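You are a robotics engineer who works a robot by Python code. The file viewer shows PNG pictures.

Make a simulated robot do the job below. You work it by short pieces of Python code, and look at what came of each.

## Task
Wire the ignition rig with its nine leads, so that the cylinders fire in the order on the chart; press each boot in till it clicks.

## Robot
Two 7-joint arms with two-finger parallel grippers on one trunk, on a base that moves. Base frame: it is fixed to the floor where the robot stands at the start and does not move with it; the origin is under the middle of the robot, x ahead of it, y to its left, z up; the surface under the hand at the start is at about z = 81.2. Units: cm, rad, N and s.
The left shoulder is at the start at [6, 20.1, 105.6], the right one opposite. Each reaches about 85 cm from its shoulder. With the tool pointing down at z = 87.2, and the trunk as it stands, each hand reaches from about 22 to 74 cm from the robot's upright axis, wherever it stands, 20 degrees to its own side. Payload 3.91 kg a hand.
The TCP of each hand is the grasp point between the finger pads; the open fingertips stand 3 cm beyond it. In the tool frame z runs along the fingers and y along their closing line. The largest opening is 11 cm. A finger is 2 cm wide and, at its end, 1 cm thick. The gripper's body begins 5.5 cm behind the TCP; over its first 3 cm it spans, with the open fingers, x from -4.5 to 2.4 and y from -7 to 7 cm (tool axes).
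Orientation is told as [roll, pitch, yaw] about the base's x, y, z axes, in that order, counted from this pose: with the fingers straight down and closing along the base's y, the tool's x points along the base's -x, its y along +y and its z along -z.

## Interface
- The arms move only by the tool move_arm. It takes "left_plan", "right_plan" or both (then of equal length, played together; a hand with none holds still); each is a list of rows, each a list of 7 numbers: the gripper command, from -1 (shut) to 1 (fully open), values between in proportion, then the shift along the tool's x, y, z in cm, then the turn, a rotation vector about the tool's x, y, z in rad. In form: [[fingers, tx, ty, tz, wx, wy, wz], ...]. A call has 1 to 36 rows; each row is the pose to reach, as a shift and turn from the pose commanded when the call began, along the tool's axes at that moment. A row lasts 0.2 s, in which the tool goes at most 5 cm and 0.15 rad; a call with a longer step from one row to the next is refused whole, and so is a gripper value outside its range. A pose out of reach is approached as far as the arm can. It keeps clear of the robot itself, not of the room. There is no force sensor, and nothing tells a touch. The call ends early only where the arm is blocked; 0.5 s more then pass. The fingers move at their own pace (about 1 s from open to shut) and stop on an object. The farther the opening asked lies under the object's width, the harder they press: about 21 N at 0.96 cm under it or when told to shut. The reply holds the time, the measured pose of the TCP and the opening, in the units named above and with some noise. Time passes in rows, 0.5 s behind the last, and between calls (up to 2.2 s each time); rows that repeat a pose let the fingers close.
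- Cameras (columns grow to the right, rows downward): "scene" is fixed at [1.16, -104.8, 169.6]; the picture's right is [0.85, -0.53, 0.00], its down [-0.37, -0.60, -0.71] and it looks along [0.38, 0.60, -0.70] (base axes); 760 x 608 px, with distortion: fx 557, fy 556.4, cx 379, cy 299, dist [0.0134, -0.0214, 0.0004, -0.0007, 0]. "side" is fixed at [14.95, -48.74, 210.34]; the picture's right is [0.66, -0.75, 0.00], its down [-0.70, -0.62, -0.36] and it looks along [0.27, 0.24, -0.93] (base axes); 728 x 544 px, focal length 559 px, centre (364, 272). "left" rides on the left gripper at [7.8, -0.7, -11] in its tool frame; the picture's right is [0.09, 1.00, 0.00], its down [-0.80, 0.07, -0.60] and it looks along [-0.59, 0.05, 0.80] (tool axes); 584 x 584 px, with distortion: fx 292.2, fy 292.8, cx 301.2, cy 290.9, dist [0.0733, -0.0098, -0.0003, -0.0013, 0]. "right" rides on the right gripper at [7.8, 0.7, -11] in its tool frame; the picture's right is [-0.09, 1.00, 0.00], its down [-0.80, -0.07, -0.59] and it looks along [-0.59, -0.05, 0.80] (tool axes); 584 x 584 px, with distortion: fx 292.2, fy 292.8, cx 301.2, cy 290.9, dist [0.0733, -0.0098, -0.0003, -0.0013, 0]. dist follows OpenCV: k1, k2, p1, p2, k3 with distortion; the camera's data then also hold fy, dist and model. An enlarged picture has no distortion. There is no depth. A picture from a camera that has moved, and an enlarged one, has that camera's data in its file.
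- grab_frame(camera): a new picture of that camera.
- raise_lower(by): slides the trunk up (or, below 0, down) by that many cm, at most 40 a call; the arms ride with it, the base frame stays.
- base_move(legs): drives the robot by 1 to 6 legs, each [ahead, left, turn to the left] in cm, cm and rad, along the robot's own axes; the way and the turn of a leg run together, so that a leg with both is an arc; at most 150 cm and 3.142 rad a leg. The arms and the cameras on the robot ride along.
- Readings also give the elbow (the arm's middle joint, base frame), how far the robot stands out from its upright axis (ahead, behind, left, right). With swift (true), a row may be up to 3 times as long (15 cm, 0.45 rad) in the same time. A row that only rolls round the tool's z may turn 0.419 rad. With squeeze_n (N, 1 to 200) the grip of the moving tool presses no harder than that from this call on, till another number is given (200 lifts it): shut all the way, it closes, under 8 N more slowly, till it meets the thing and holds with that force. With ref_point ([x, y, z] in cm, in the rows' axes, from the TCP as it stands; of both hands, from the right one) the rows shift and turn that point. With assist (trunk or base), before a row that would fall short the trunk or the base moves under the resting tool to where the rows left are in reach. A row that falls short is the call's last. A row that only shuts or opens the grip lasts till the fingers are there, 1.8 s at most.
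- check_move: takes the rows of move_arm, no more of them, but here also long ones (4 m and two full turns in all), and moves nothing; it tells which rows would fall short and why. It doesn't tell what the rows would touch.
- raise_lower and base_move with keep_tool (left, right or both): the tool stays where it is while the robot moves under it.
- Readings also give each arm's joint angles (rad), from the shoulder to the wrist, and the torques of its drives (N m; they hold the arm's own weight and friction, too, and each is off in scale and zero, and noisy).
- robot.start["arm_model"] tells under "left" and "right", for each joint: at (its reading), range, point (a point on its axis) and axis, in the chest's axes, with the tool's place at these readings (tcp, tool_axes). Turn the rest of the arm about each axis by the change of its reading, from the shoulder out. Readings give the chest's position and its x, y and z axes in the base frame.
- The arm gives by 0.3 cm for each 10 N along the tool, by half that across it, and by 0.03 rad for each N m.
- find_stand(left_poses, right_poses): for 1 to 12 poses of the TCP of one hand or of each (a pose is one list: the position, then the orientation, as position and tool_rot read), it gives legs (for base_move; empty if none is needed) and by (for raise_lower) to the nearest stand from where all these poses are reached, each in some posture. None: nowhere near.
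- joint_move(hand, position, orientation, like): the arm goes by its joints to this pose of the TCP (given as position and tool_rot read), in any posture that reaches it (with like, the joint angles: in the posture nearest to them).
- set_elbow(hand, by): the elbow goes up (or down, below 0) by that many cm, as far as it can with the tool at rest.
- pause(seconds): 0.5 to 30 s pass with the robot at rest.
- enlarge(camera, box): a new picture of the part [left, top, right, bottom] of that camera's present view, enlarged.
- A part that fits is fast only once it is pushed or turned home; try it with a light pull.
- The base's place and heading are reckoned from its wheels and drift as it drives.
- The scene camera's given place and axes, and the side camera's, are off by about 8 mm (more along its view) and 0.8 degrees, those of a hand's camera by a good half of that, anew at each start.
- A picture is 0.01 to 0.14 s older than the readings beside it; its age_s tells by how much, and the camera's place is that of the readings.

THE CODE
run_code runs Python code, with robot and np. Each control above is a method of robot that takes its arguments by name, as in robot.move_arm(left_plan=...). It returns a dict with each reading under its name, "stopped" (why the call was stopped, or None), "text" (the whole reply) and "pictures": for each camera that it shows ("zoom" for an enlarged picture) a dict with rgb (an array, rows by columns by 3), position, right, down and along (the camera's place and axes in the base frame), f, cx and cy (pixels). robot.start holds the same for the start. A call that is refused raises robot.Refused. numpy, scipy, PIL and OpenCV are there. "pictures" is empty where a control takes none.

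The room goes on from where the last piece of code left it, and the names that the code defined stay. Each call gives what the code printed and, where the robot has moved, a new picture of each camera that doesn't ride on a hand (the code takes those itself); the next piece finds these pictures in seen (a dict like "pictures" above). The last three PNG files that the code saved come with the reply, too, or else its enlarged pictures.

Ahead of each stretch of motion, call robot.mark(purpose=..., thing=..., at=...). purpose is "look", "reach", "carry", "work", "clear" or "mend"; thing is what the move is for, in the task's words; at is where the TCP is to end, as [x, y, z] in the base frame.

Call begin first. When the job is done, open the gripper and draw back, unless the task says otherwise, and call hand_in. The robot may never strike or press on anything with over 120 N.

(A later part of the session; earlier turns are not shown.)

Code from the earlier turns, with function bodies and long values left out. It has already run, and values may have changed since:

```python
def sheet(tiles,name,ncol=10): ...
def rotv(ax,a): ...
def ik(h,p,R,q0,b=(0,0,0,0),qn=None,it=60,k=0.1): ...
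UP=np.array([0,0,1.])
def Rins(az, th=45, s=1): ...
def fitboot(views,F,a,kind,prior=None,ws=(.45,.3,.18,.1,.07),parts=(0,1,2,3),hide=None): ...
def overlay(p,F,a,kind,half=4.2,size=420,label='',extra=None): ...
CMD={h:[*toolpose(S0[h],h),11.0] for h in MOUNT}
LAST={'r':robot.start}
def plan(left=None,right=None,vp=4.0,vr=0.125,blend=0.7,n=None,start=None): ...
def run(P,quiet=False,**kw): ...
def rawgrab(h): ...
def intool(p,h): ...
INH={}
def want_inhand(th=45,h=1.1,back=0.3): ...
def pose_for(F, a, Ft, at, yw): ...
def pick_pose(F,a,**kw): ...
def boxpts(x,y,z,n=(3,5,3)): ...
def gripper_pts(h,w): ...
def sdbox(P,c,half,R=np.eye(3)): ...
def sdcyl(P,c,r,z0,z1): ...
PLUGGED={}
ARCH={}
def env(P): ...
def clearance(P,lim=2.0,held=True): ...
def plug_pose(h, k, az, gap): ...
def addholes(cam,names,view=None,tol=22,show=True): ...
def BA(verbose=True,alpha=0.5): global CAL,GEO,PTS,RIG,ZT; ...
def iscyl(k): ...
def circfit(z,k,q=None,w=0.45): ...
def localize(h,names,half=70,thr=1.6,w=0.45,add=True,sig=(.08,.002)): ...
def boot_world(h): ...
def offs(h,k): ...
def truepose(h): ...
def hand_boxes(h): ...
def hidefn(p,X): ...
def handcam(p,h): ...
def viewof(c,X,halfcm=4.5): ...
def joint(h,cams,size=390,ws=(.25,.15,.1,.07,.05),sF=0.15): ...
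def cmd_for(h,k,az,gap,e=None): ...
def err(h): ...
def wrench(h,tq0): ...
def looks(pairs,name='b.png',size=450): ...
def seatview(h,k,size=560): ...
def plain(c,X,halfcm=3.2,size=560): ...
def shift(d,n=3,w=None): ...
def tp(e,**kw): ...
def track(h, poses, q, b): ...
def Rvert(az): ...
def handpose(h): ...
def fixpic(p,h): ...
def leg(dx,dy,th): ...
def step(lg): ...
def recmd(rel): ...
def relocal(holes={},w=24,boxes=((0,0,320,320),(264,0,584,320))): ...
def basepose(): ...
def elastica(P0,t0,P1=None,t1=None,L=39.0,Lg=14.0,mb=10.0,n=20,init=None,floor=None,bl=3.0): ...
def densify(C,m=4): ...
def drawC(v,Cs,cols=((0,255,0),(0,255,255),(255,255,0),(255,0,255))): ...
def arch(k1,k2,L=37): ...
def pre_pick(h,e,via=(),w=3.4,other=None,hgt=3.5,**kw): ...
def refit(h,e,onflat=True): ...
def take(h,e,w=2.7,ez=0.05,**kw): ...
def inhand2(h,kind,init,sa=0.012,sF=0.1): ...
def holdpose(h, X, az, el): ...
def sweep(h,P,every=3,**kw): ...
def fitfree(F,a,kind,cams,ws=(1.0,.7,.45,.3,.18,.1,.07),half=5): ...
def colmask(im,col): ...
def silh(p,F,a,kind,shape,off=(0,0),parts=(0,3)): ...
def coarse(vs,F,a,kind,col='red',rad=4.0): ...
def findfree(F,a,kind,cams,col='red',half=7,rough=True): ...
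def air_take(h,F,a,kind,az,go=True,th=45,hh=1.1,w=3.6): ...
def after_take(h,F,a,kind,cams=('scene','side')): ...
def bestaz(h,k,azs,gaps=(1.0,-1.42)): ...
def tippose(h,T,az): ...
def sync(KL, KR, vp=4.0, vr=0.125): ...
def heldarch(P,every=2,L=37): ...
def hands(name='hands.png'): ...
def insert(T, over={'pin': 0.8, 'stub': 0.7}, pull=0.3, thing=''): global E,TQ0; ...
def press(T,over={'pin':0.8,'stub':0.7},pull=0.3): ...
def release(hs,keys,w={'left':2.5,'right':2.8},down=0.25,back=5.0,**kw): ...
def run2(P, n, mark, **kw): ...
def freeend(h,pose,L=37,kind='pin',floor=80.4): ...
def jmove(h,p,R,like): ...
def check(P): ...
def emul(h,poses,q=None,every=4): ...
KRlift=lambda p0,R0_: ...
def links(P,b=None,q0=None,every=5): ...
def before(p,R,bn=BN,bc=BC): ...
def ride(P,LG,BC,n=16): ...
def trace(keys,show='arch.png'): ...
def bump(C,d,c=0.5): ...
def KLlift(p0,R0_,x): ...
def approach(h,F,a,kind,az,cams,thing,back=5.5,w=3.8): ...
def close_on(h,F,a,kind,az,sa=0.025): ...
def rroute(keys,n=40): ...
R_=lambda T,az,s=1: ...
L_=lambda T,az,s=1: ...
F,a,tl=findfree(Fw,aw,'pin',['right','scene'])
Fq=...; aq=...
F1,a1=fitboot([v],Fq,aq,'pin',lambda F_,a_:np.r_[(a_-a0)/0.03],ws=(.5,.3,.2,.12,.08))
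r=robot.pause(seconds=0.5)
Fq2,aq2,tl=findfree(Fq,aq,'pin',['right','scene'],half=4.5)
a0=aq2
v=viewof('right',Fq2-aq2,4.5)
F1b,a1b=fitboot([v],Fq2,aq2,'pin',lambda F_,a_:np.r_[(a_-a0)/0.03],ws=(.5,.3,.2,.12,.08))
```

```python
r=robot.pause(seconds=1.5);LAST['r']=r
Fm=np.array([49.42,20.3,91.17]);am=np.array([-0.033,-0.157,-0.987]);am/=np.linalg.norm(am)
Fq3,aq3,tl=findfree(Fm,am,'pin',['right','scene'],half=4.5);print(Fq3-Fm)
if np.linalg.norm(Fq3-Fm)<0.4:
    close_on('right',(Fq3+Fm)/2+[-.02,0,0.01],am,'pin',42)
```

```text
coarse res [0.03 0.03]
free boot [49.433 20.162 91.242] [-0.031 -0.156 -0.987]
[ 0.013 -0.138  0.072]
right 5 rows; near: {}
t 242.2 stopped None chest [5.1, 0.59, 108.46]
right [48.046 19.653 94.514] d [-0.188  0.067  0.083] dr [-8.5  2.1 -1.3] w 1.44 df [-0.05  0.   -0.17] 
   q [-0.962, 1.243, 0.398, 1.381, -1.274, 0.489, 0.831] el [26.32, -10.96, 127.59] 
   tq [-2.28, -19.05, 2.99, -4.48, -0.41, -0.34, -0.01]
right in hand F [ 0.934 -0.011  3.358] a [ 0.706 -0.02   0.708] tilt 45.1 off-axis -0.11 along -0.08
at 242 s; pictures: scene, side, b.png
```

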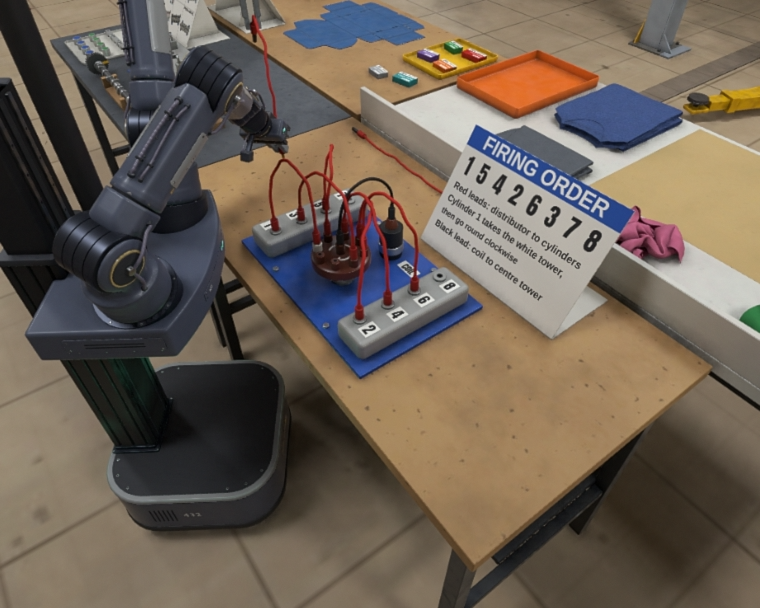

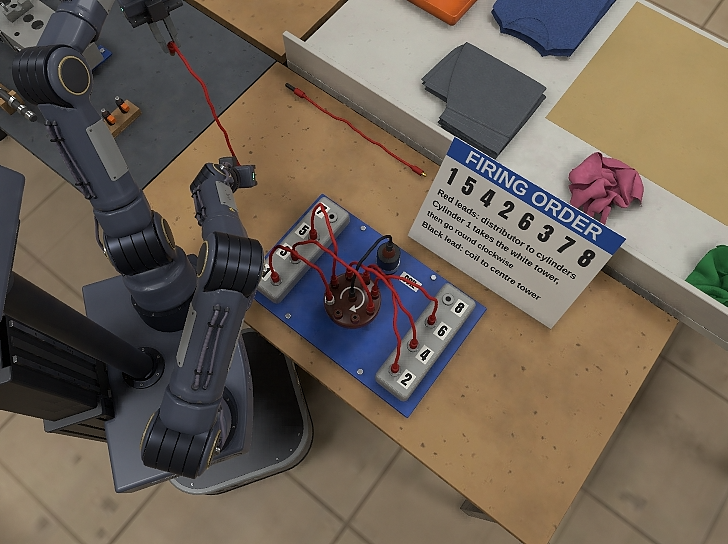

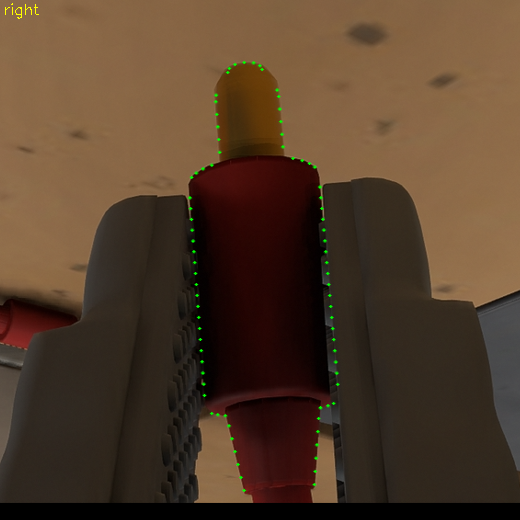

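```python
trace(['3','5','1'])
bestaz('right','t7',[-30,-20,-10,-5,0,5,10,15,20,30])
bestaz('left','c7',[-120,-110,-100,-95,-90,-80])
```

```text
3 moved [0.  0.1 0.1] top [ 44.5 -15.1 104.5]
5 moved [0.1 0.2 0.3] top [ 49.8  -8.  107.3]
1 moved [0.1 0.3 0.3] top [ 38.7 -10.2 107.8]
-30 {'finger/boot tc': 1.7, 'finger/boot t3': 1.9, 'finger/cable b': 2.3, 'finger/cable 3': 2.5, 'body/cable 1': 1.0}
-20 {'finger/boot tc': 1.8, 'finger/boot t3': 2.2, 'finger/cable b': 2.5, 'body/cable 1': 1.8}
-10 {'finger/boot tc': 1.8, 'finger/boot t3': 2.0, 'finger/cable b': 2.5}
-5 {'finger/boot tc': 1.8, 'finger/boot t3': 1.9, 'finger/cable 3': 2.4}
0 {'finger/boot tc': 1.9, 'finger/boot t3': 1.8, 'finger/cable 3': 2.3}
5 {'finger/boot tc': 2.1, 'finger/boot t3': 1.6, 'finger/cable 3': 2.2}
10 {'finger/boot tc': 2.2, 'finger/boot t3': 1.5, 'finger/cable 3': 2.1}
15 {'finger/boot tc': 2.4, 'finger/boot t3': 1.3, 'finger/cable 3': 1.9}
20 {'finger/boot t3': 1.1, 'finger/cable 3': 1.7}
30 {'finger/boot t3': 0.7, 'finger/cable 3': 1.3}
-120 {}
-110 {}
-100 {}
-95 {}
-90 {}
-80 {}
at 242 s; pictures: arch.png
```

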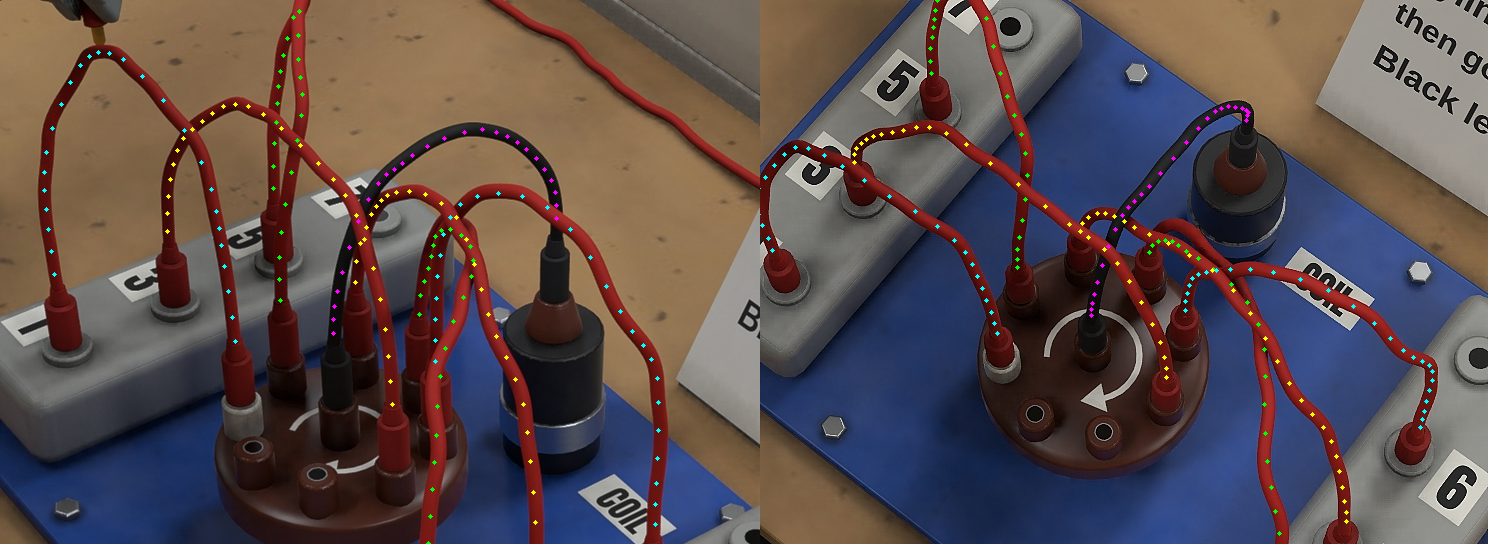

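```python
AZ={'left':-105,'right':0}
KL=[L_([56.5,35,107],-108),L_([58,22,102],-110),L_([58.5,8,100],-108),L_([58,-1,96.5],-105),L_([57.2,-1.9,92],-105,.8),(*plug_pose('left','c7',-105,1.0),0,.45)]
KR=[R_([48.5,15,98],38),R_([46.5,2,108],27),R_([44,-12,109.5],13),R_([41.2,-23.5,105],2),R_([40.5,-24.3,97],0,.8),(*plug_pose('right','t7',0,0.9),0,.45)]
P=plan(**sync(KL,KR),blend=1.0,n=26);print(check(P));clearance(P);Q=links(P,every=3);heldarch(P,L=36)
```

```text
26 rows: every row is in reach
True
left 26 rows; near: {('held', 'bank'): (1.5, 25)}
right 26 rows; near: {('finger', 'boot t3'): (1.8, 25), ('held', 'towers'): (0.9, 25)}
hands apart 20.8 boot gap [29. 28. 27. 26. 25. 24. 23. 23. 23. 23. 23. 24. 25. 25. 26. 27. 27. 28. 28. 28. 28. 28. 28. 28. 28. 28.]
   left 0 [ 1.57  0.22  0.63  1.05 -0.13  1.8  -2.31] 0.0 elbow [ 29.  31. 137.]
   right 0 [-0.96  1.22  0.39  1.41 -1.29  0.46  0.86] 0.0 elbow [ 26. -12. 128.]
   left 3 [ 1.51  0.4   0.63  0.95 -0.01  1.96 -2.27] 0.0 elbow [ 32.  34. 133.]
   right 3 [-0.9   1.06  0.38  1.55 -1.31  0.38  0.96] 0.0 elbow [ 24. -15. 132.]
   left 6 [ 1.5   0.48  0.71  1.03  0.08  1.95 -2.19] 0.0 elbow [ 33.  36. 131.]
   right 6 [-0.82  0.87  0.41  1.69 -1.26  0.37  0.98] 0.0 elbow [ 20. -20. 135.]
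   left 9 [ 1.45  0.45  0.78  1.27  0.09  1.73 -2.1 ] 0.0 elbow [ 33.  35. 132.]
   right 9 [-0.65  0.64  0.51  1.81 -1.1   0.47  0.85] 0.0 elbow [ 15. -26. 138.]
   left 12 [ 1.32  0.43  0.81  1.46  0.13  1.49 -1.96] 0.0 elbow [ 34.  33. 133.]
   right 12 [-0.47  0.42  0.55  1.94 -0.98  0.5   0.78] 0.0 elbow [  8. -30. 139.]
   left 15 [ 1.16  0.45  0.83  1.6   0.13  1.24 -1.8 ] 0.0 elbow [ 37.  32. 132.]
   right 15 [-0.28  0.25  0.51  2.07 -0.92  0.43  0.73] 0.0 elbow [  2. -32. 140.]
   left 18 [ 1.03  0.52  0.81  1.69  0.09  1.03 -1.7 ] 0.0 elbow [ 39.  31. 131.]
   right 18 [-0.23  0.2   0.32  2.22 -1.17  0.27  0.93] 0.0 elbow [  1. -32. 140.]
   left 21 [ 1.    0.6   0.77  1.74  0.06  0.91 -1.71] 0.0 elbow [ 41.  31. 129.]
   right 21 [-0.18  0.36  0.26  2.32 -2.23  0.29  1.93] 0.0 elbow [  6. -34. 139.]
   left 24 [ 1.    0.66  0.75  1.76  0.03  0.84 -1.74] 0.0 elbow [ 42.  31. 127.]
   right 24 [-0.02  0.54  0.38  2.35 -2.51  0.47  2.13] 0.0 elbow [ 10. -37. 136.]
   left 25 [ 1.    0.67  0.74  1.77  0.02  0.83 -1.74] 0.0 elbow [ 43.  32. 127.]
   right 25 [ 0.01  0.56  0.41  2.36 -2.53  0.49  2.12] 0.0 elbow [ 10. -38. 135.]
arm axes apart (17.3, 0) links near {}
[(0, 120, {}), (2, 120, {}), (4, 121, {}), (6, 121, {}), (8, 122, {}), (10, 122, {}), (12, 122, {}), (14, 121, {}), (16, 118, {}), (18, 115, {}), (20, 111, {}), (22, 108, {}), (24, 105, {'cable 5': 1.2, 'cable 3': -0.0}), (25, 105, {'cable 5': 1.2, 'cable 3': -0.1})]
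at 242 s; pictures: scene, side
```

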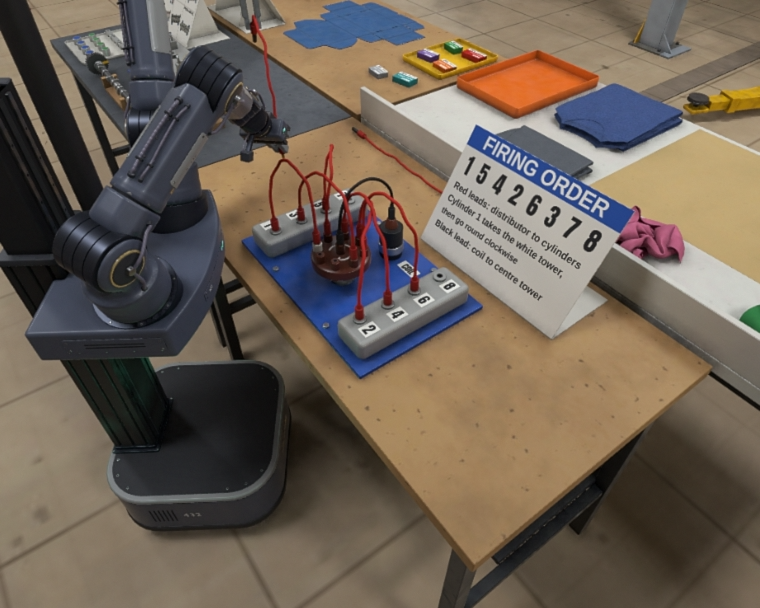

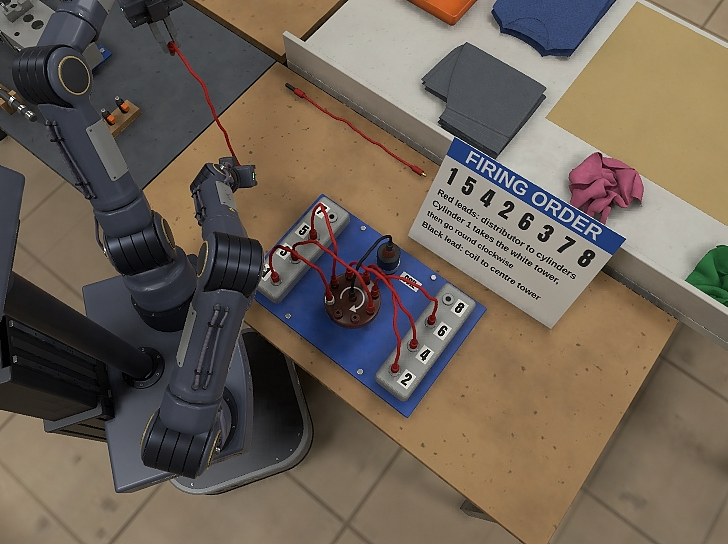

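```python
for azs in [(38,30,22,17,12,10),(38,30,24,22,14,8),(38,32,26,24,18,12)]:
    KR=[R_([48.5,15,98],azs[0]),R_([46.5,2,108],azs[1]),R_([44,-12,109.5],azs[2]),R_([41.2,-23.5,105],azs[3]),R_([40.5,-24.3,97],azs[4],.8),(*plug_pose('right','t7',azs[5],0.9),0,.45)]
    P=plan(**sync(KL,KR),blend=1.0,n=26);print(azs);clearance({'right':P['right']});Q=links({'right':P['right']},every=2)
```

```text
(38, 30, 22, 17, 12, 10)
right 26 rows; near: {('finger', 'boot t3'): (1.5, 25), ('held', 'towers'): (0.9, 25)}
   right 0 [-0.96  1.22  0.39  1.41 -1.29  0.46  0.86] 0.0 elbow [ 26. -12. 128.]
   right 2 [-0.92  1.12  0.38  1.51 -1.3   0.41  0.93] 0.0 elbow [ 25. -14. 131.]
   right 4 [-0.88  1.01  0.38  1.6  -1.31  0.36  0.98] 0.0 elbow [ 23. -17. 133.]
   right 6 [-0.8   0.88  0.42  1.69 -1.26  0.37  0.95] 0.0 elbow [ 21. -20. 135.]
   right 8 [-0.67  0.72  0.51  1.77 -1.14  0.43  0.84] 0.0 elbow [ 17. -25. 137.]
   right 10 [-0.51  0.58  0.6   1.84 -1.01  0.48  0.7 ] 0.0 elbow [ 13. -29. 138.]
   right 12 [-0.32  0.45  0.68  1.93 -0.89  0.48  0.57] 0.0 elbow [  9. -32. 139.]
   right 14 [-0.08  0.33  0.76  2.01 -0.76  0.45  0.39] 0.0 elbow [  4. -34. 139.]
   right 16 [ 0.19  0.27  0.83  2.09 -0.63  0.37  0.17] 0.0 elbow [  1. -35. 138.]
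   right 18 [ 0.32  0.26  0.8   2.17 -0.63  0.26  0.09] 0.0 elbow [  0. -36. 138.]
   right 20 [-0.04  0.29  0.31  2.25 -0.92  0.04  0.38] 0.0 elbow [  3. -34. 139.]
   right 22 [-0.54  0.41 -0.3   2.3  -0.82 -0.22  0.35] 0.0 elbow [  8. -29. 140.]
   right 24 [-0.62  0.52 -0.42  2.32 -0.7  -0.36  0.26] 0.0 elbow [ 11. -28. 139.]
   right 25 [-0.62  0.54 -0.43  2.32 -0.68 -0.38  0.24] 0.0 elbow [ 12. -27. 139.]
arm axes apart (17.4, 0) links near {}
(38, 30, 24, 22, 14, 8)
right 26 rows; near: {('finger', 'boot t3'): (1.5, 25), ('held', 'towers'): (0.9, 25)}
   right 0 [-0.96  1.22  0.39  1.41 -1.29  0.46  0.86] 0.0 elbow [ 26. -12. 128.]
   right 2 [-0.92  1.12  0.38  1.51 -1.3   0.41  0.93] 0.0 elbow [ 25. -14. 131.]
   right 4 [-0.88  1.01  0.38  1.6  -1.31  0.36  0.98] 0.0 elbow [ 23. -17. 133.]
   right 6 [-0.8   0.87  0.42  1.69 -1.26  0.37  0.95] 0.0 elbow [ 21. -20. 135.]
   right 8 [-0.67  0.72  0.51  1.77 -1.14  0.43  0.83] 0.0 elbow [ 17. -25. 137.]
   right 10 [-0.5   0.58  0.61  1.84 -1.01  0.48  0.69] 0.0 elbow [ 13. -29. 138.]
   right 12 [-0.29  0.45  0.7   1.93 -0.88  0.48  0.53] 0.0 elbow [  9. -33. 138.]
   right 14 [-0.02  0.35  0.81  2.   -0.72  0.45  0.31] 0.0 elbow [  5. -35. 138.]
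   right 16 [ 0.29  0.3   0.94  2.07 -0.57  0.4   0.04] 0.0 elbow [  1. -37. 138.]
   right 18 [ 0.46  0.31  0.94  2.15 -0.56  0.3  -0.07] 0.0 elbow [  0. -38. 137.]
   right 20 [ 0.14  0.32  0.5   2.24 -0.79  0.08  0.18] 0.0 elbow [  3. -36. 138.]
   right 22 [-0.45  0.4  -0.2   2.3  -0.73 -0.19  0.23] 0.0 elbow [  7. -31. 140.]
   right 24 [-0.59  0.51 -0.37  2.33 -0.56 -0.34  0.14] 0.0 elbow [ 11. -28. 139.]
   right 25 [-0.6   0.54 -0.39  2.33 -0.53 -0.37  0.13] 0.0 elbow [ 12. -28. 139.]
arm axes apart (17.4, 0) links near {}
(38, 32, 26, 24, 18, 12)
right 26 rows; near: {('finger', 'cable 3'): (2.0, 25), ('finger', 'boot t3'): (1.4, 25), ('held', 'towers'): (0.9, 25)}
   right 0 [-0.96  1.22  0.39  1.41 -1.29  0.46  0.86] 0.0 elbow [ 26. -12. 128.]
   right 2 [-0.92  1.12  0.38  1.51 -1.3   0.41  0.93] 0.0 elbow [ 25. -14. 131.]
   right 4 [-0.88  1.01  0.38  1.6  -1.31  0.36  0.98] 0.0 elbow [ 23. -17. 133.]
   right 6 [-0.79  0.88  0.43  1.69 -1.25  0.37  0.93] 0.0 elbow [ 21. -20. 135.]
   right 8 [-0.65  0.73  0.53  1.77 -1.13  0.43  0.79] 0.0 elbow [ 18. -25. 137.]
   right 10 [-0.47  0.59  0.65  1.84 -0.99  0.48  0.64] 0.0 elbow [ 14. -30. 138.]
   right 12 [-0.24  0.47  0.75  1.92 -0.86  0.49  0.47] 0.0 elbow [  9. -33. 138.]
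   right 14 [ 0.04  0.37  0.87  1.99 -0.71  0.47  0.25] 0.0 elbow [  5. -36. 138.]
   right 16 [ 0.36  0.33  1.    2.06 -0.57  0.42 -0.01] 0.0 elbow [  2. -38. 137.]
   right 18 [ 0.54  0.35  1.02  2.13 -0.56  0.33 -0.13] 0.0 elbow [  0. -39. 136.]
   right 20 [ 0.34  0.36  0.7   2.22 -0.73  0.13  0.03] 0.0 elbow [  2. -38. 137.]
   right 22 [-0.16  0.39  0.09  2.28 -0.78 -0.12  0.16] 0.0 elbow [  7. -34. 138.]
   right 24 [-0.38  0.49 -0.18  2.31 -0.61 -0.29  0.06] 0.0 elbow [ 10. -31. 138.]
   right 25 [-0.41  0.51 -0.2   2.31 -0.58 -0.31  0.04] 0.0 elbow [ 11. -31. 138.]
arm axes apart (17.4, 0) links near {}
at 242 s; pictures: none, as the robot has not moved
```

```python
AZ={'left':-105,'right':8};azs=(38,30,24,22,14,8)
KR=[R_([48.5,15,98],azs[0]),R_([46.5,2,108],azs[1]),R_([44,-12,109.5],azs[2]),R_([41.2,-23.5,105],azs[3]),R_([40.5,-24.3,97],azs[4],.7),(*plug_pose('right','t7',azs[5],0.9),0,.4)]
P=plan(**sync(KL,KR),blend=1.0,n=27);assert check(P);clearance(P);heldarch(P,L=36)
robot.mark(purpose='carry',thing='red lead for cylinder 7',at=list(map(float,P['right'][-1][0])))
run(P)
hands()
tl=localize('left',['c7','c8'],add=False,sig=(.12,.002))
tl+=localize('right',['t7','t8','c8'],add=False,sig=(.12,.002))
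sheet(tl,'a.png',5)
t2=joint('left',[])+joint('right',[])
offs('left','c7');offs('right','t7')
for h in('left','right'):
    F_,a_,k_=boot_world(h)
    for c in ('scene','side','right' if h=='left' else 'left'):
        v=viewof(c,F_,4.3)
        if v is not None: t2.append(overlay(v,F_,a_,k_,size=390,half=4.0,label=h+'/'+c))
sheet(t2,'b.png',4)
```

```text
27 rows: every row is in reach
left 27 rows; near: {('held', 'bank'): (1.5, 26)}
right 27 rows; near: {('finger', 'boot t3'): (1.5, 26), ('held', 'towers'): (0.9, 26)}
hands apart 20.8 boot gap [29. 28. 27. 26. 25. 24. 23. 23. 23. 23. 23. 24. 25. 25. 26. 27. 27. 28. 28. 28. 28. 28. 28. 28. 28. 28. 28.]
[(0, 120, {}), (2, 120, {}), (4, 121, {}), (6, 121, {}), (8, 122, {}), (10, 122, {}), (12, 122, {}), (14, 121, {}), (16, 119, {}), (18, 115, {}), (20, 112, {}), (22, 108, {}), (24, 106, {'cable 3': 0.8}), (26, 105, {'cable 5': 1.2, 'cable 3': -0.1}), (26, 105, {'cable 5': 1.2, 'cable 3': -0.1})]
t 248.1 stopped None chest [5.08, 0.51, 108.51]
left [57.157 -0.004 95.094] d [-0.237 -0.006  0.222] dr [-10.8  -4.    1.1] w 1.65 df [-0.06  0.12 -0.15] 
   q [1.005, 0.661, 0.737, 1.766, 0.047, 0.833, -1.766] el [42.11, 31.91, 127.38] 
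   tq [-3.22, -12.85, 4.82, -3.19, 0.54, 0.09, 0.0]
right [ 38.674 -24.489  96.279] d [-0.206  0.066  0.289] dr [-7.5  1.1 -2.4] w 1.43 df [-0.13 -0.1  -0.2 ] 
   q [-0.611, 0.536, -0.379, 2.332, -0.485, -0.356, 0.093] el [11.92, -27.7, 139.33] 
   tq [-2.28, -9.46, 1.16, -3.16, -0.02, -0.67, 0.09]
left localized: shift [ 0.119 -0.123 -0.035] rot [-1.2  1.2 -0.3] res {'c7': 0.004, 'c8': 0.335}
right localized: shift [ 0.119 -0.062 -0.098] rot [-1.1  1.5 -0.9] res {'t7': 0.009, 't8': 0.008, 'c8': 0.003}
left joint: dF [0.033 0.033 0.027] in hand [0.84  0.01  3.706] [0.713 0.014 0.701] tilt 44.5
right joint: dF [-0.02   0.048 -0.042] in hand [0.974 0.039 3.379] [0.722 0.021 0.691] tilt 43.7
left c7 tip-hole [-0.019 -0.138  1.232] axis [ 0.014 -0.003 -1.   ]
right t7 tip-hole [-0.158  0.068  1.045] axis [-0.031  0.031 -0.999]
at 253 s; pictures: scene, side, hands.png, a.png, b.png
```

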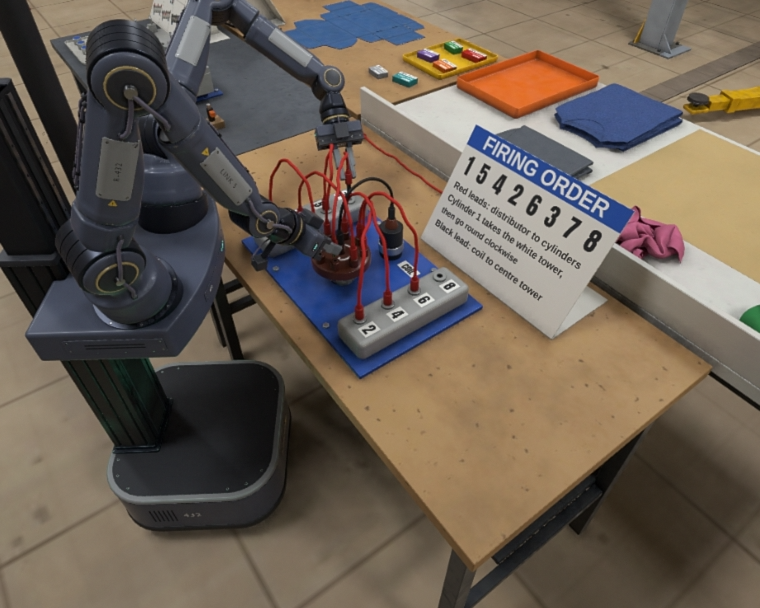

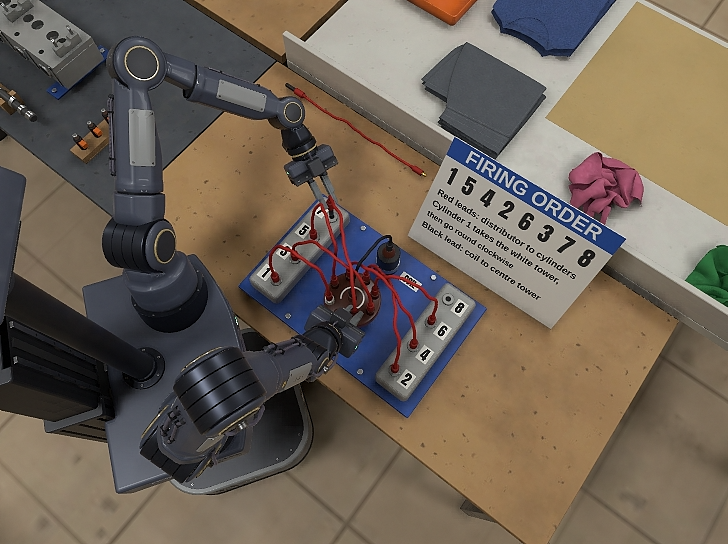

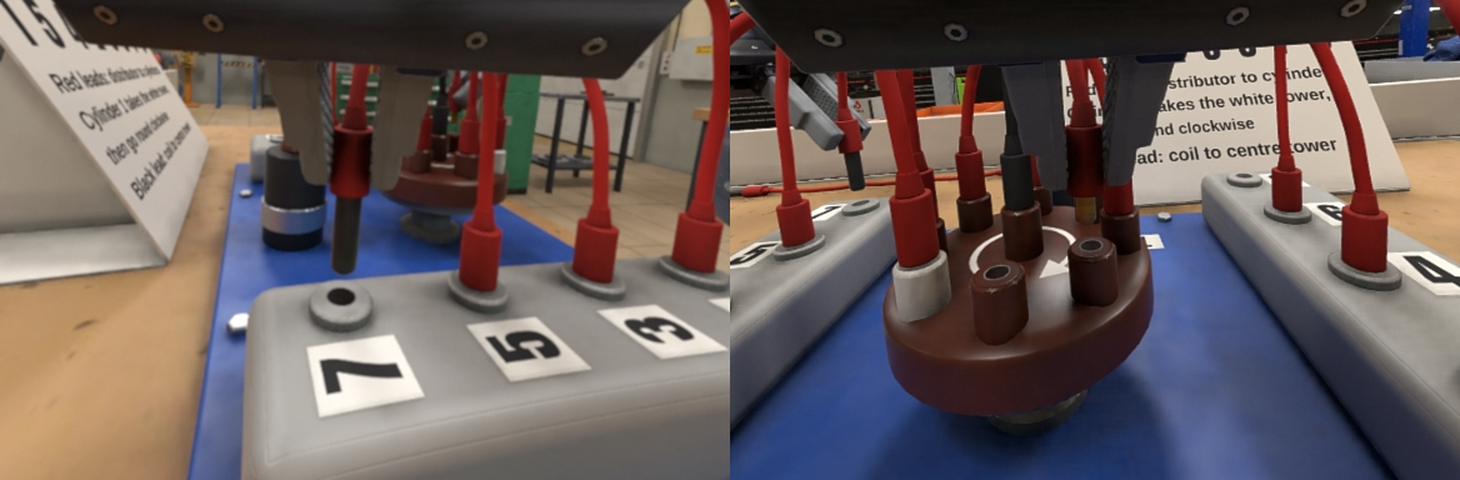

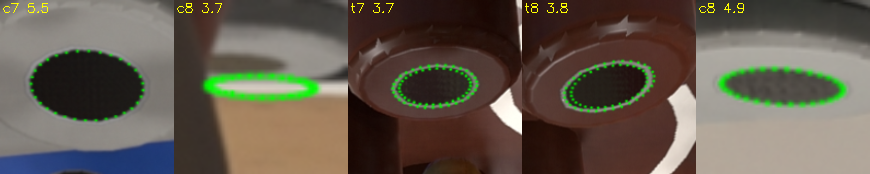

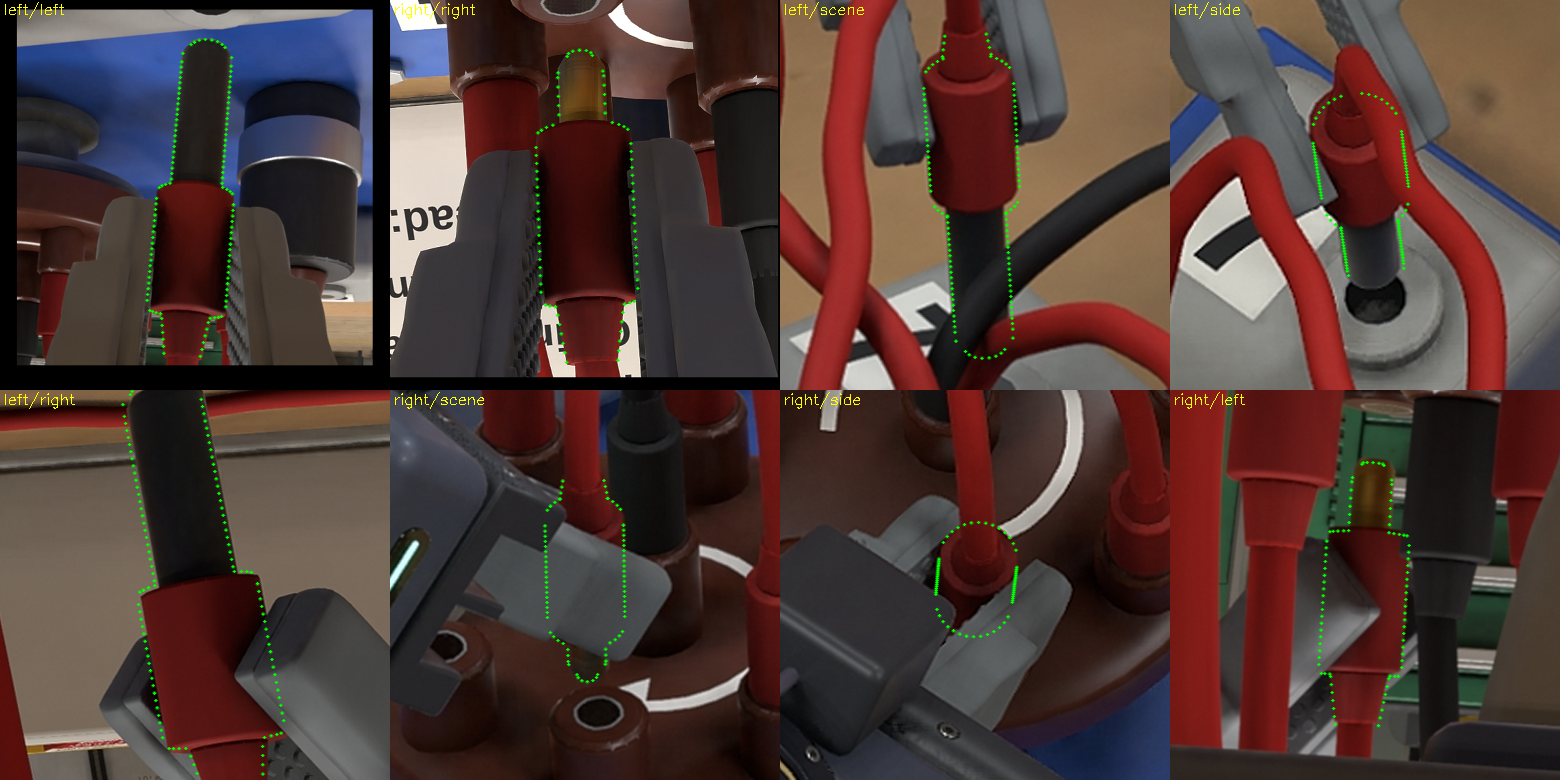

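```python
localize('left',['c7'],add=False,sig=(.12,.002))
t2=joint('left',['right','scene'])+joint('right',['left'])
offs('left','c7');offs('right','t7');sheet(t2,'b.png',3)
```

```text
left localized: shift [ 0.134 -0.039  0.015] rot [ 0.1 -0.6 -0.3] res {'c7': 0.001}
left joint: dF [0.003 0.    0.003] in hand [0.839 0.013 3.703] [0.717 0.017 0.697] tilt 44.2
right joint: dF [ 0.064 -0.018 -0.011] in hand [0.938 0.013 3.429] [0.711 0.014 0.703] tilt 44.7
left c7 tip-hole [ 0.017 -0.043  1.287] axis [ 0.019  0.001 -1.   ]
right t7 tip-hole [-0.07   0.043  1.033] axis [-0.015  0.026 -1.   ]
at 258 s; pictures: b.png
```

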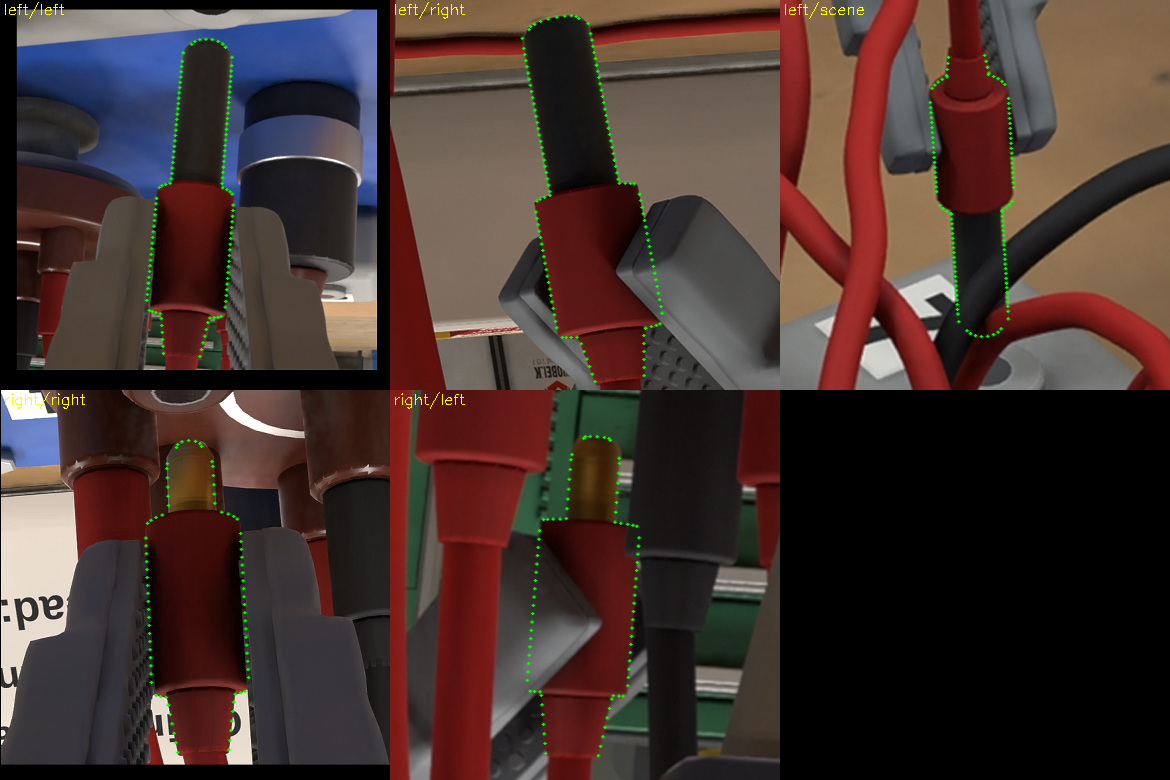

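```python
ok=insert({'left':'c7','right':'t7'},over={'pin':0.8,'stub':0.72},pull=0.25,thing='boots of the lead for cylinder 7');print(ok)
```

```text
left c7 tip-hole [-0.064  0.096 -1.367] axis [-0.    -0.002 -1.   ]
right t7 tip-hole [-0.028  0.037 -0.674] axis [ 0.003  0.003 -1.   ]
entered {'left': array([ 1.165, -2.068,  1.622]), 'right': array([0.953, 0.886, 2.93 ])}
left c7 tip-hole [-0.031 -0.    -3.61 ] axis [-0.001 -0.007 -1.   ]
right t7 tip-hole [-0.084  0.1   -1.439] axis [ 0.017  0.005 -1.   ]
pressed {'left': array([-2.511,  1.066, 18.785]), 'right': array([ 0.184, -0.913, 16.303])}
left c7 tip-hole [-0.107  0.    -3.677] axis [ 0.     0.004 -1.   ]
right t7 tip-hole [-0.126  0.031 -1.408] axis [-0.003  0.005 -1.   ]
pulled {'left': array([ 1.198, -3.923, -8.007]), 'right': array([  5.838,   6.698, -11.022])}
True
at 262 s; pictures: scene, side, b.png
```

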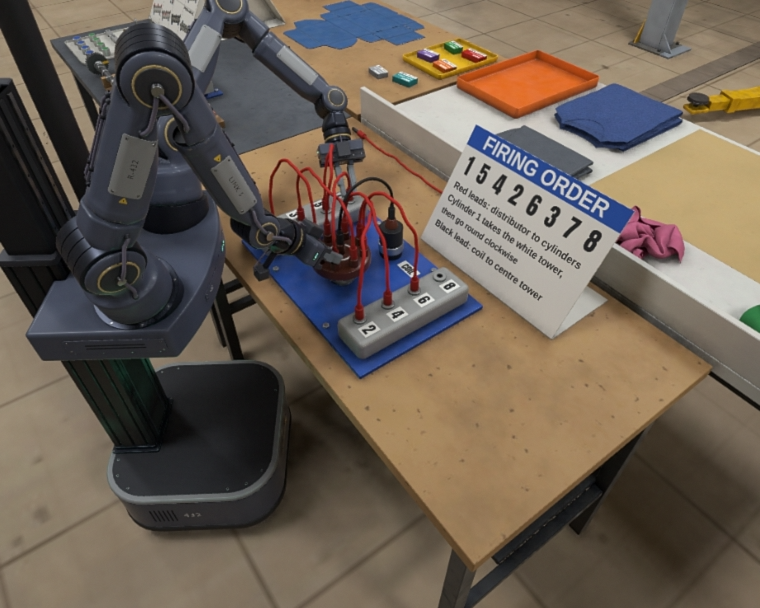

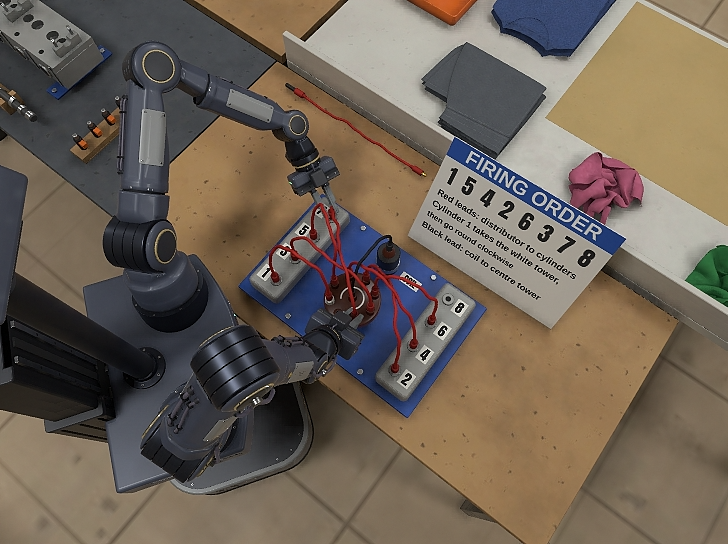

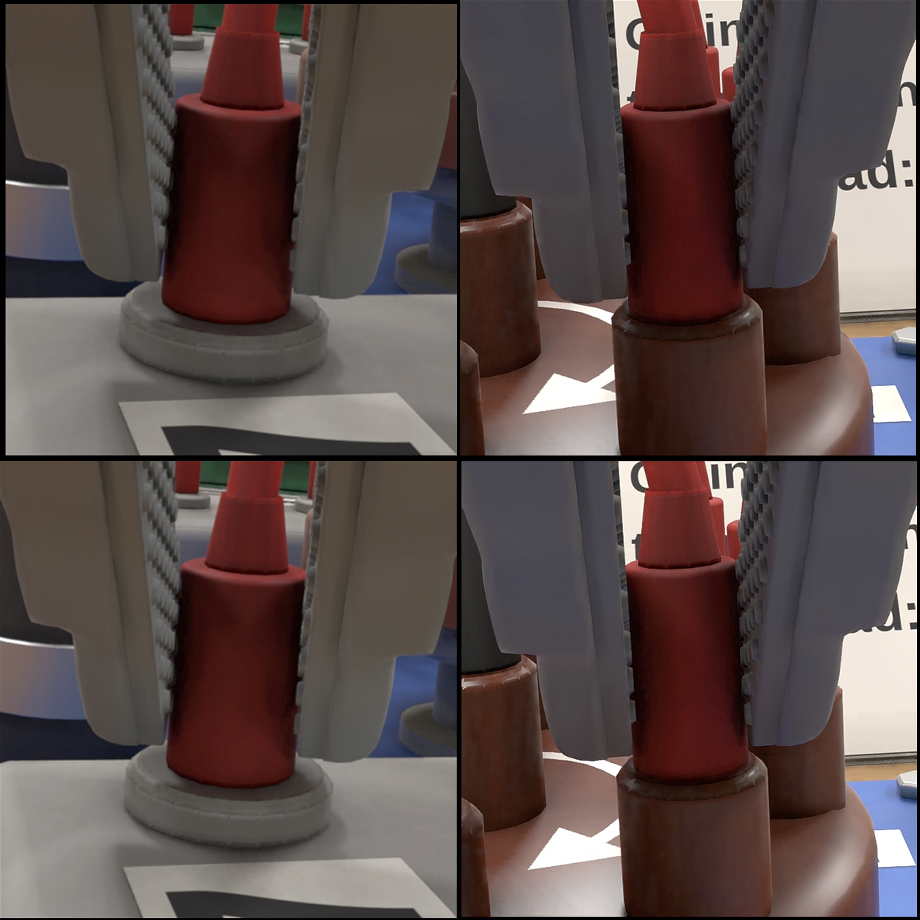

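```python
PLUGGED.update(t7=1,c7=1);ARCH['7']=arch('t7','c7',L=36);trace(['7','3','5','b','4'])
for k in('7','3'):print(k,ARCH[k][::10].round(1).tolist())
print(basepose())
print({k:v for k,v in LAST['r'].items() if k not in('text','pictures')})
```

```text
7 moved [0.7 1.1 0.9] top [ 46.1 -15.6 102.4]
3 moved [1.  1.4 0.9] top [ 43.5 -15.1 104.2]
5 moved [0. 0. 0.] top [ 49.8  -8.  107.3]
b moved [0. 0. 0.] top [ 50.9 -20.  104.5]
4 moved [0.1 0.1 0.1] top [ 47.3 -27.2 105.4]
7 [[40.6, -24.3, 94.4], [41.3, -22.9, 98.4], [43.6, -19.5, 100.8], [46.1, -15.6, 102.4], [49.6, -11.5, 101.4], [52.0, -8.8, 99.8], [53.6, -5.6, 97.6], [55.6, -3.3, 95.3], [56.8, -2.0, 90.8]]
3 [[44.3, -25.5, 94.4], [44.4, -24.7, 98.9], [45.1, -21.8, 102.4], [44.4, -18.5, 103.5], [43.6, -13.8, 104.1], [44.4, -7.4, 101.6], [44.0, -5.5, 98.8], [43.1, -3.8, 94.9], [42.9, -2.9, 90.8]]
(np.float64(4.618757811127003), np.float64(0.18308417108086866), np.float64(-0.5211951264994343), np.float64(2.8599999999999994))
{'stopped': None, 'time': 261.8, 'left_position': [57.9, 0.68, 90.15], 'left_tool_rot': [-0.029, -0.795, -1.807], 'left_width': 1.65, 'left_joint angles': [0.993, 0.778, 0.684, 1.747, 0.002, 0.773, -1.799], 'left_joint torques': [-3.26, -16.59, 5.97, -3.67, 0.86, 0.2, 0.04], 'left_elbow': [44.4, 32.29, 124.26], 'right_position': [39.34, -23.95, 93.62], 'right_tool_rot': [-0.013, -0.787, 0.155], 'right_width': 1.43, 'right_joint angles': [-0.627, 0.641, -0.415, 2.346, -0.428, -0.482, 0.037], 'right_joint torques': [-2.69, -12.34, 0.07, -1.94, 0.41, -0.96, -0.02], 'right_elbow': [15.38, -26.65, 137.98], "left joints allow a turn about the tool's z of": [2.094, -5.585], "right joints allow a turn about the tool's z of": [5.585, -4.189], 'trunk travel left (down, up)': [-52.9, 6.1], 'robot x, y, heading':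 [4.71, 0.5, -0.512], 'stands out': [51.1, 28.7, 54.7, 29.7], 'chest position': [5.18, 0.47, 108.41], 'chest axes': [[0.8708, -0.4915, -0.0026], [0.4915, 0.8709, -0.0012], [0.0029, -0.0003, 1.0]]}
at 262 s; pictures: arch.png
```

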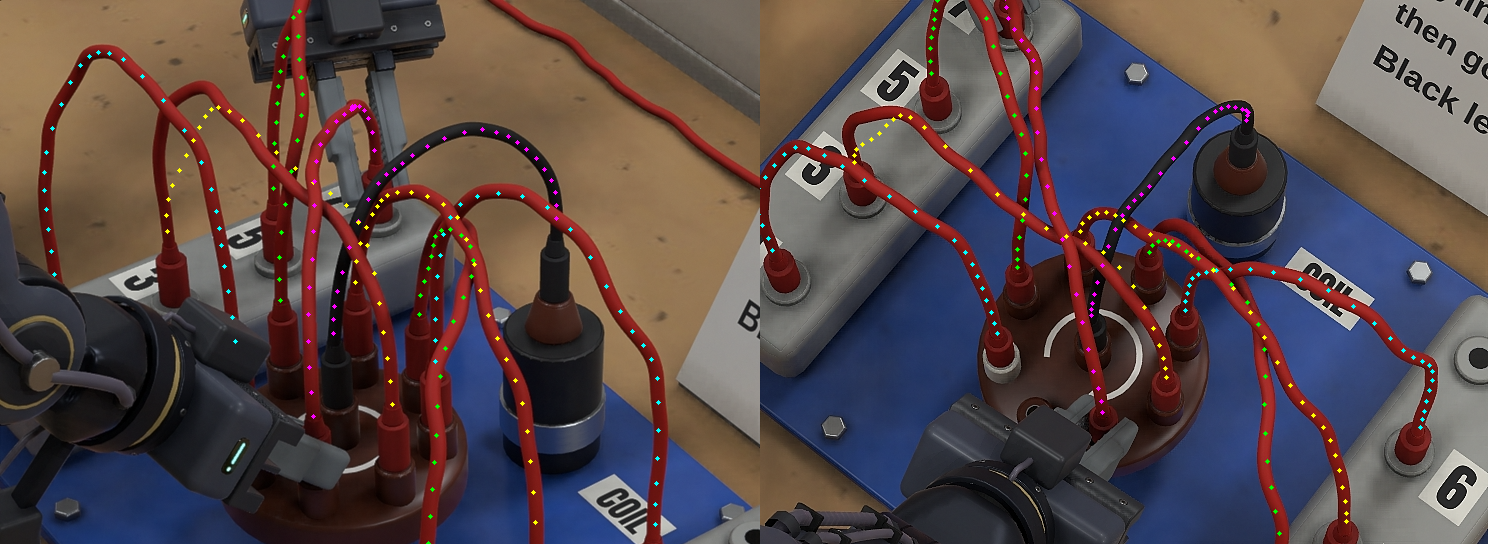

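```python
b0=basepose()
for lean in (0,4,8,12,-8):
    pg,Rg=tp('L4p',clear=0.03,lean=lean)
    q,er=ik('left',pg,Rg,np.array([0.3,1.2,0.1,0.6,-1.0,1.2,1.5]),b0,it=150)
    G=gripper_pts('left',2.5);G2=gripper_pts('left',1.5)
    print(lean,pg.round(2),q.round(2),round(er,2),'finger z',(pg+G['finger']@Rg.T)[:,2].min().round(2),(pg+G2['finger']@Rg.T)[:,2].min().round(2))
    clearance({'left':[(pg,Rg,2.6)]},held=False,lim=6)
INH0=dict(INH)
INH['left']=(np.array([0.9,0,3.55]),np.array([.7071,0,.7071]),'pin');INH['right']=(np.array([0.85,0,3.6]),np.array([.7071,0,.7071]),'stub')
bestaz('left','t8',[-40,-30,-20,-10,0,10,20]);bestaz('right','c8',[50,60,65,70,75,80,90])
INH.update(INH0)
```

```text
0 [84.26 -5.76 82.86] [ 0.54  1.5   0.73  0.25 -0.26  1.21  1.6 ] 0.0 finger z 80.03 80.03
left 1 rows; near: {('finger', 'table'): (0.0, 0), ('finger', 'rail'): (4.8, 0), ('body', 'table'): (3.6, 0), ('body', 'rail'): (2.1, 0), ('wrist', 'rail'): (4.0, 0)}
4 [84.11 -5.77 82.85] [ 0.6   1.44  0.74  0.45 -0.27  1.06  1.57] 0.0 finger z 79.87 79.91
left 1 rows; near: {('finger', 'table'): (-0.1, 0), ('finger', 'rail'): (4.8, 0), ('body', 'table'): (3.4, 0), ('body', 'rail'): (2.4, 0), ('wrist', 'rail'): (4.7, 0)}
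8 [83.97 -5.78 82.84] [ 0.64  1.39  0.74  0.58 -0.28  0.94  1.55] 0.0 finger z 79.72 79.79
left 1 rows; near: {('finger', 'table'): (-0.3, 0), ('finger', 'rail'): (4.9, 0), ('body', 'table'): (3.2, 0), ('body', 'rail'): (2.7, 0), ('wrist', 'rail'): (5.4, 0)}
12 [83.83 -5.78 82.81] [ 0.68  1.37  0.75  0.69 -0.3   0.83  1.51] 0.0 finger z 79.58 79.68
left 1 rows; near: {('finger', 'table'): (-0.4, 0), ('finger', 'rail'): (4.9, 0), ('body', 'table'): (3.0, 0), ('body', 'rail'): (3.1, 0)}
-8 [84.54 -5.74 82.84] [ 0.53  1.52  0.73  0.16 -0.26  1.47  1.65] 7.08 finger z 79.72 79.79
left 1 rows; near: {('finger', 'table'): (-0.3, 0), ('finger', 'rail'): (3.9, 0), ('body', 'table'): (3.2, 0), ('body', 'rail'): (0.7, 0), ('wrist', 'rail'): (2.6, 0), ('camera', 'rail'): (5.5, 0)}
-40 {'finger/boot tc': 2.2, 'finger/boot t1': 0.0, 'finger/boot t7': 1.8, 'finger/cable 1': 0.6, 'finger/cable 7': 2.3, 'body/cable 1': 1.4}
-30 {'finger/boot t1': 0.2, 'finger/boot t7': 1.5, 'finger/cable 1': 0.8, 'finger/cable 7': 2.0, 'body/cable 1': 2.4}
-20 {'finger/boot t1': 0.3, 'finger/boot t7': 1.1, 'finger/cable 1': 0.9, 'finger/cable 7': 1.6}
-10 {'finger/boot t1': 0.5, 'finger/boot t7': 0.8, 'finger/cable 1': 1.1, 'finger/cable 7': 1.3}
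0 {'finger/boot t1': 0.6, 'finger/boot t7': 0.6, 'finger/cable 1': 1.2, 'finger/cable 7': 1.1}
10 {'finger/boot t1': 0.6, 'finger/boot t7': 0.6, 'finger/cable 1': 1.2, 'finger/cable 7': 1.1}
20 {'finger/boot t1': 0.8, 'finger/boot t7': 0.4, 'finger/cable 1': 1.4, 'finger/cable 7': 0.9}
50 {'finger/cable 6': 1.9, 'body/cable 6': -0.0, 'finger/boot c6': 1.4, 'body/boot c6': 2.4}
60 {'body/cable 6': 0.3, 'finger/boot c6': 2.1}
65 {'body/cable 6': 0.9, 'finger/boot c6': 2.4}
70 {'body/cable 6': 1.5}
75 {'body/cable 6': 2.1}
80 {}
90 {}
at 262 s; pictures: none, as the robot has not moved
```

```python
ARCH['3']=bump(ARCH['3'],[-1.0,1.2,1.2],c=0.72);trace(['3'])
pg,Rg=tp('L4p',clear=0.03,lean=5)
R0=CMD['left'][1];Rz=lambda t:rotv([0,0,1],t)
KLk=[(np.array([65,4.5,100.]),Rins(-100)@Rz(-0.5),3.0),(np.array([74,1,100.]),Rins(-92)@Rz(-1.6),3.0),(pg+[-2.5,1.0,10],Rg@Rz(0.35),3.0),(pg+UP*3.5,Rg,3.0,0.6)]
WR=(np.array([51.5,-46,114.]),Rins(50,38),4.2)
KRk=[(np.array([33,-30,101.]),Rins(10),3.2),(np.array([35,-42,109.]),Rins(22),4.0),WR]
P1=release(['left','right'],{'left':KLk,'right':KRk},w={'left':2.9,'right':2.6},down=0.25,blend=1.2)
print(check(P1));clearance(P1,held=False,lim=3);Q1=links(P1,every=4)
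```

```text
3 moved [0.9 1.3 1.3] top [ 43.5 -17.4 104.2]
35 rows: left hand would fall short: row 32, 33, 34, 35 (row 32: joint 4 at its end (1 is at the shoulder); short by 1.1 cm and 4.294 rad; another posture of the arm reaches the last pose; with assist the robot looks for a place from which the rows are in reach)
False
left 35 rows; near: {('finger', 'bank'): (0.5, 1), ('finger', 'boot c7'): (-0.2, 0), ('finger', 'cable 7'): (0.9, 0), ('body', 'rail'): (2.5, 34)}
right 35 rows; near: {('finger', 'cap'): (2.1, 1), ('finger', 'towers'): (0.1, 0), ('finger', 'boot tc'): (2.1, 1), ('finger', 'boot t3'): (1.5, 0), ('finger', 'boot t7'): (-0.2, 0), ('finger', 'cable 3'): (3.0, 1), ('finger', 'cable 7'): (0.7, 0)}
hands apart 24.7 boot gap [28. 28. 29. 30. 32. 34. 36. 38. 40. 42. 43. 45. 46. 48. 49. 51. 52. 53. 55. 56. 56. 57. 58. 58. 58. 58. 58. 58. 58. 58. 58. 58. 59. 59. 59.]
   left 0 [ 0.99  0.78  0.68  1.75 -0.    0.77 -1.79] 0.0 elbow [ 45.  32. 124.]
   right 0 [-0.61  0.64 -0.41  2.35 -0.44 -0.5   0.04] 0.0 elbow [ 15. -27. 138.]
   left 4 [ 1.03  0.7   0.69  1.69  0.05  0.9  -1.75] 0.0 elbow [ 43.  32. 126.]
   right 4 [-0.6   0.55 -0.42  2.39 -0.48 -0.45  0.04] 0.0 elbow [ 12. -28. 139.]
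   left 8 [ 0.94  0.63  0.6   1.51  0.15  1.05 -1.33] 0.0 elbow [ 42.  30. 129.]
   right 8 [-0.5   0.36 -0.36  2.42 -0.66 -0.31  0.11] 0.0 elbow [  6. -30. 140.]
   left 12 [ 0.81  0.66  0.48  1.36  0.22  1.09 -0.86] 0.0 elbow [ 44.  28. 128.]
   right 12 [ 0.03  0.18  0.07  2.36 -1.68 -0.16  0.94] 0.0 elbow [ -0. -33. 139.]
   left 16 [ 0.69  0.72  0.36  1.23  0.28  1.1  -0.38] 0.0 elbow [ 46.  25. 127.]
   right 16 [-0.03  0.13 -0.13  2.2  -2.35 -0.42  1.49] 0.0 elbow [ -2. -32. 140.]
   left 20 [0.59 0.81 0.25 1.09 0.34 1.09 0.09] 0.0 elbow [ 48.  23. 126.]
   right 20 [ 0.    0.17 -0.18  1.98 -2.49 -0.67  1.54] 0.0 elbow [ -1. -33. 140.]
   left 24 [0.52 0.92 0.15 0.98 0.43 1.04 0.53] 0.0 elbow [ 50.  20. 123.]
   right 24 [ 0.03  0.3  -0.17  1.72 -2.51 -0.89  1.51] 0.0 elbow [  3. -35. 139.]
   left 28 [0.44 1.04 0.05 0.84 0.5  1.01 0.99] 0.0 elbow [ 52.  17. 120.]
   right 28 [ 0.05  0.48 -0.14  1.41 -2.51 -1.11  1.5 ] 0.0 elbow [  8. -37. 136.]
   left 32 [ 0.43  1.22 -0.01  0.63  0.54  1.04  1.3 ] 0.0 elbow [ 53.  15. 115.]
   right 32 [ 0.06  0.71 -0.1   1.01 -2.51 -1.36  1.51] 0.0 elbow [ 14. -40. 132.]
   left 34 [ 0.43  1.28 -0.02  0.55  0.55  1.06  1.39] 0.0 elbow [ 54.  14. 113.]
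   right 34 [ 0.06  0.79 -0.09  0.86 -2.51 -1.44  1.53] 0.0 elbow [ 16. -40. 130.]
arm axes apart (38.9, 0) links near {}
at 262 s; pictures: scene, side, arch.png
```

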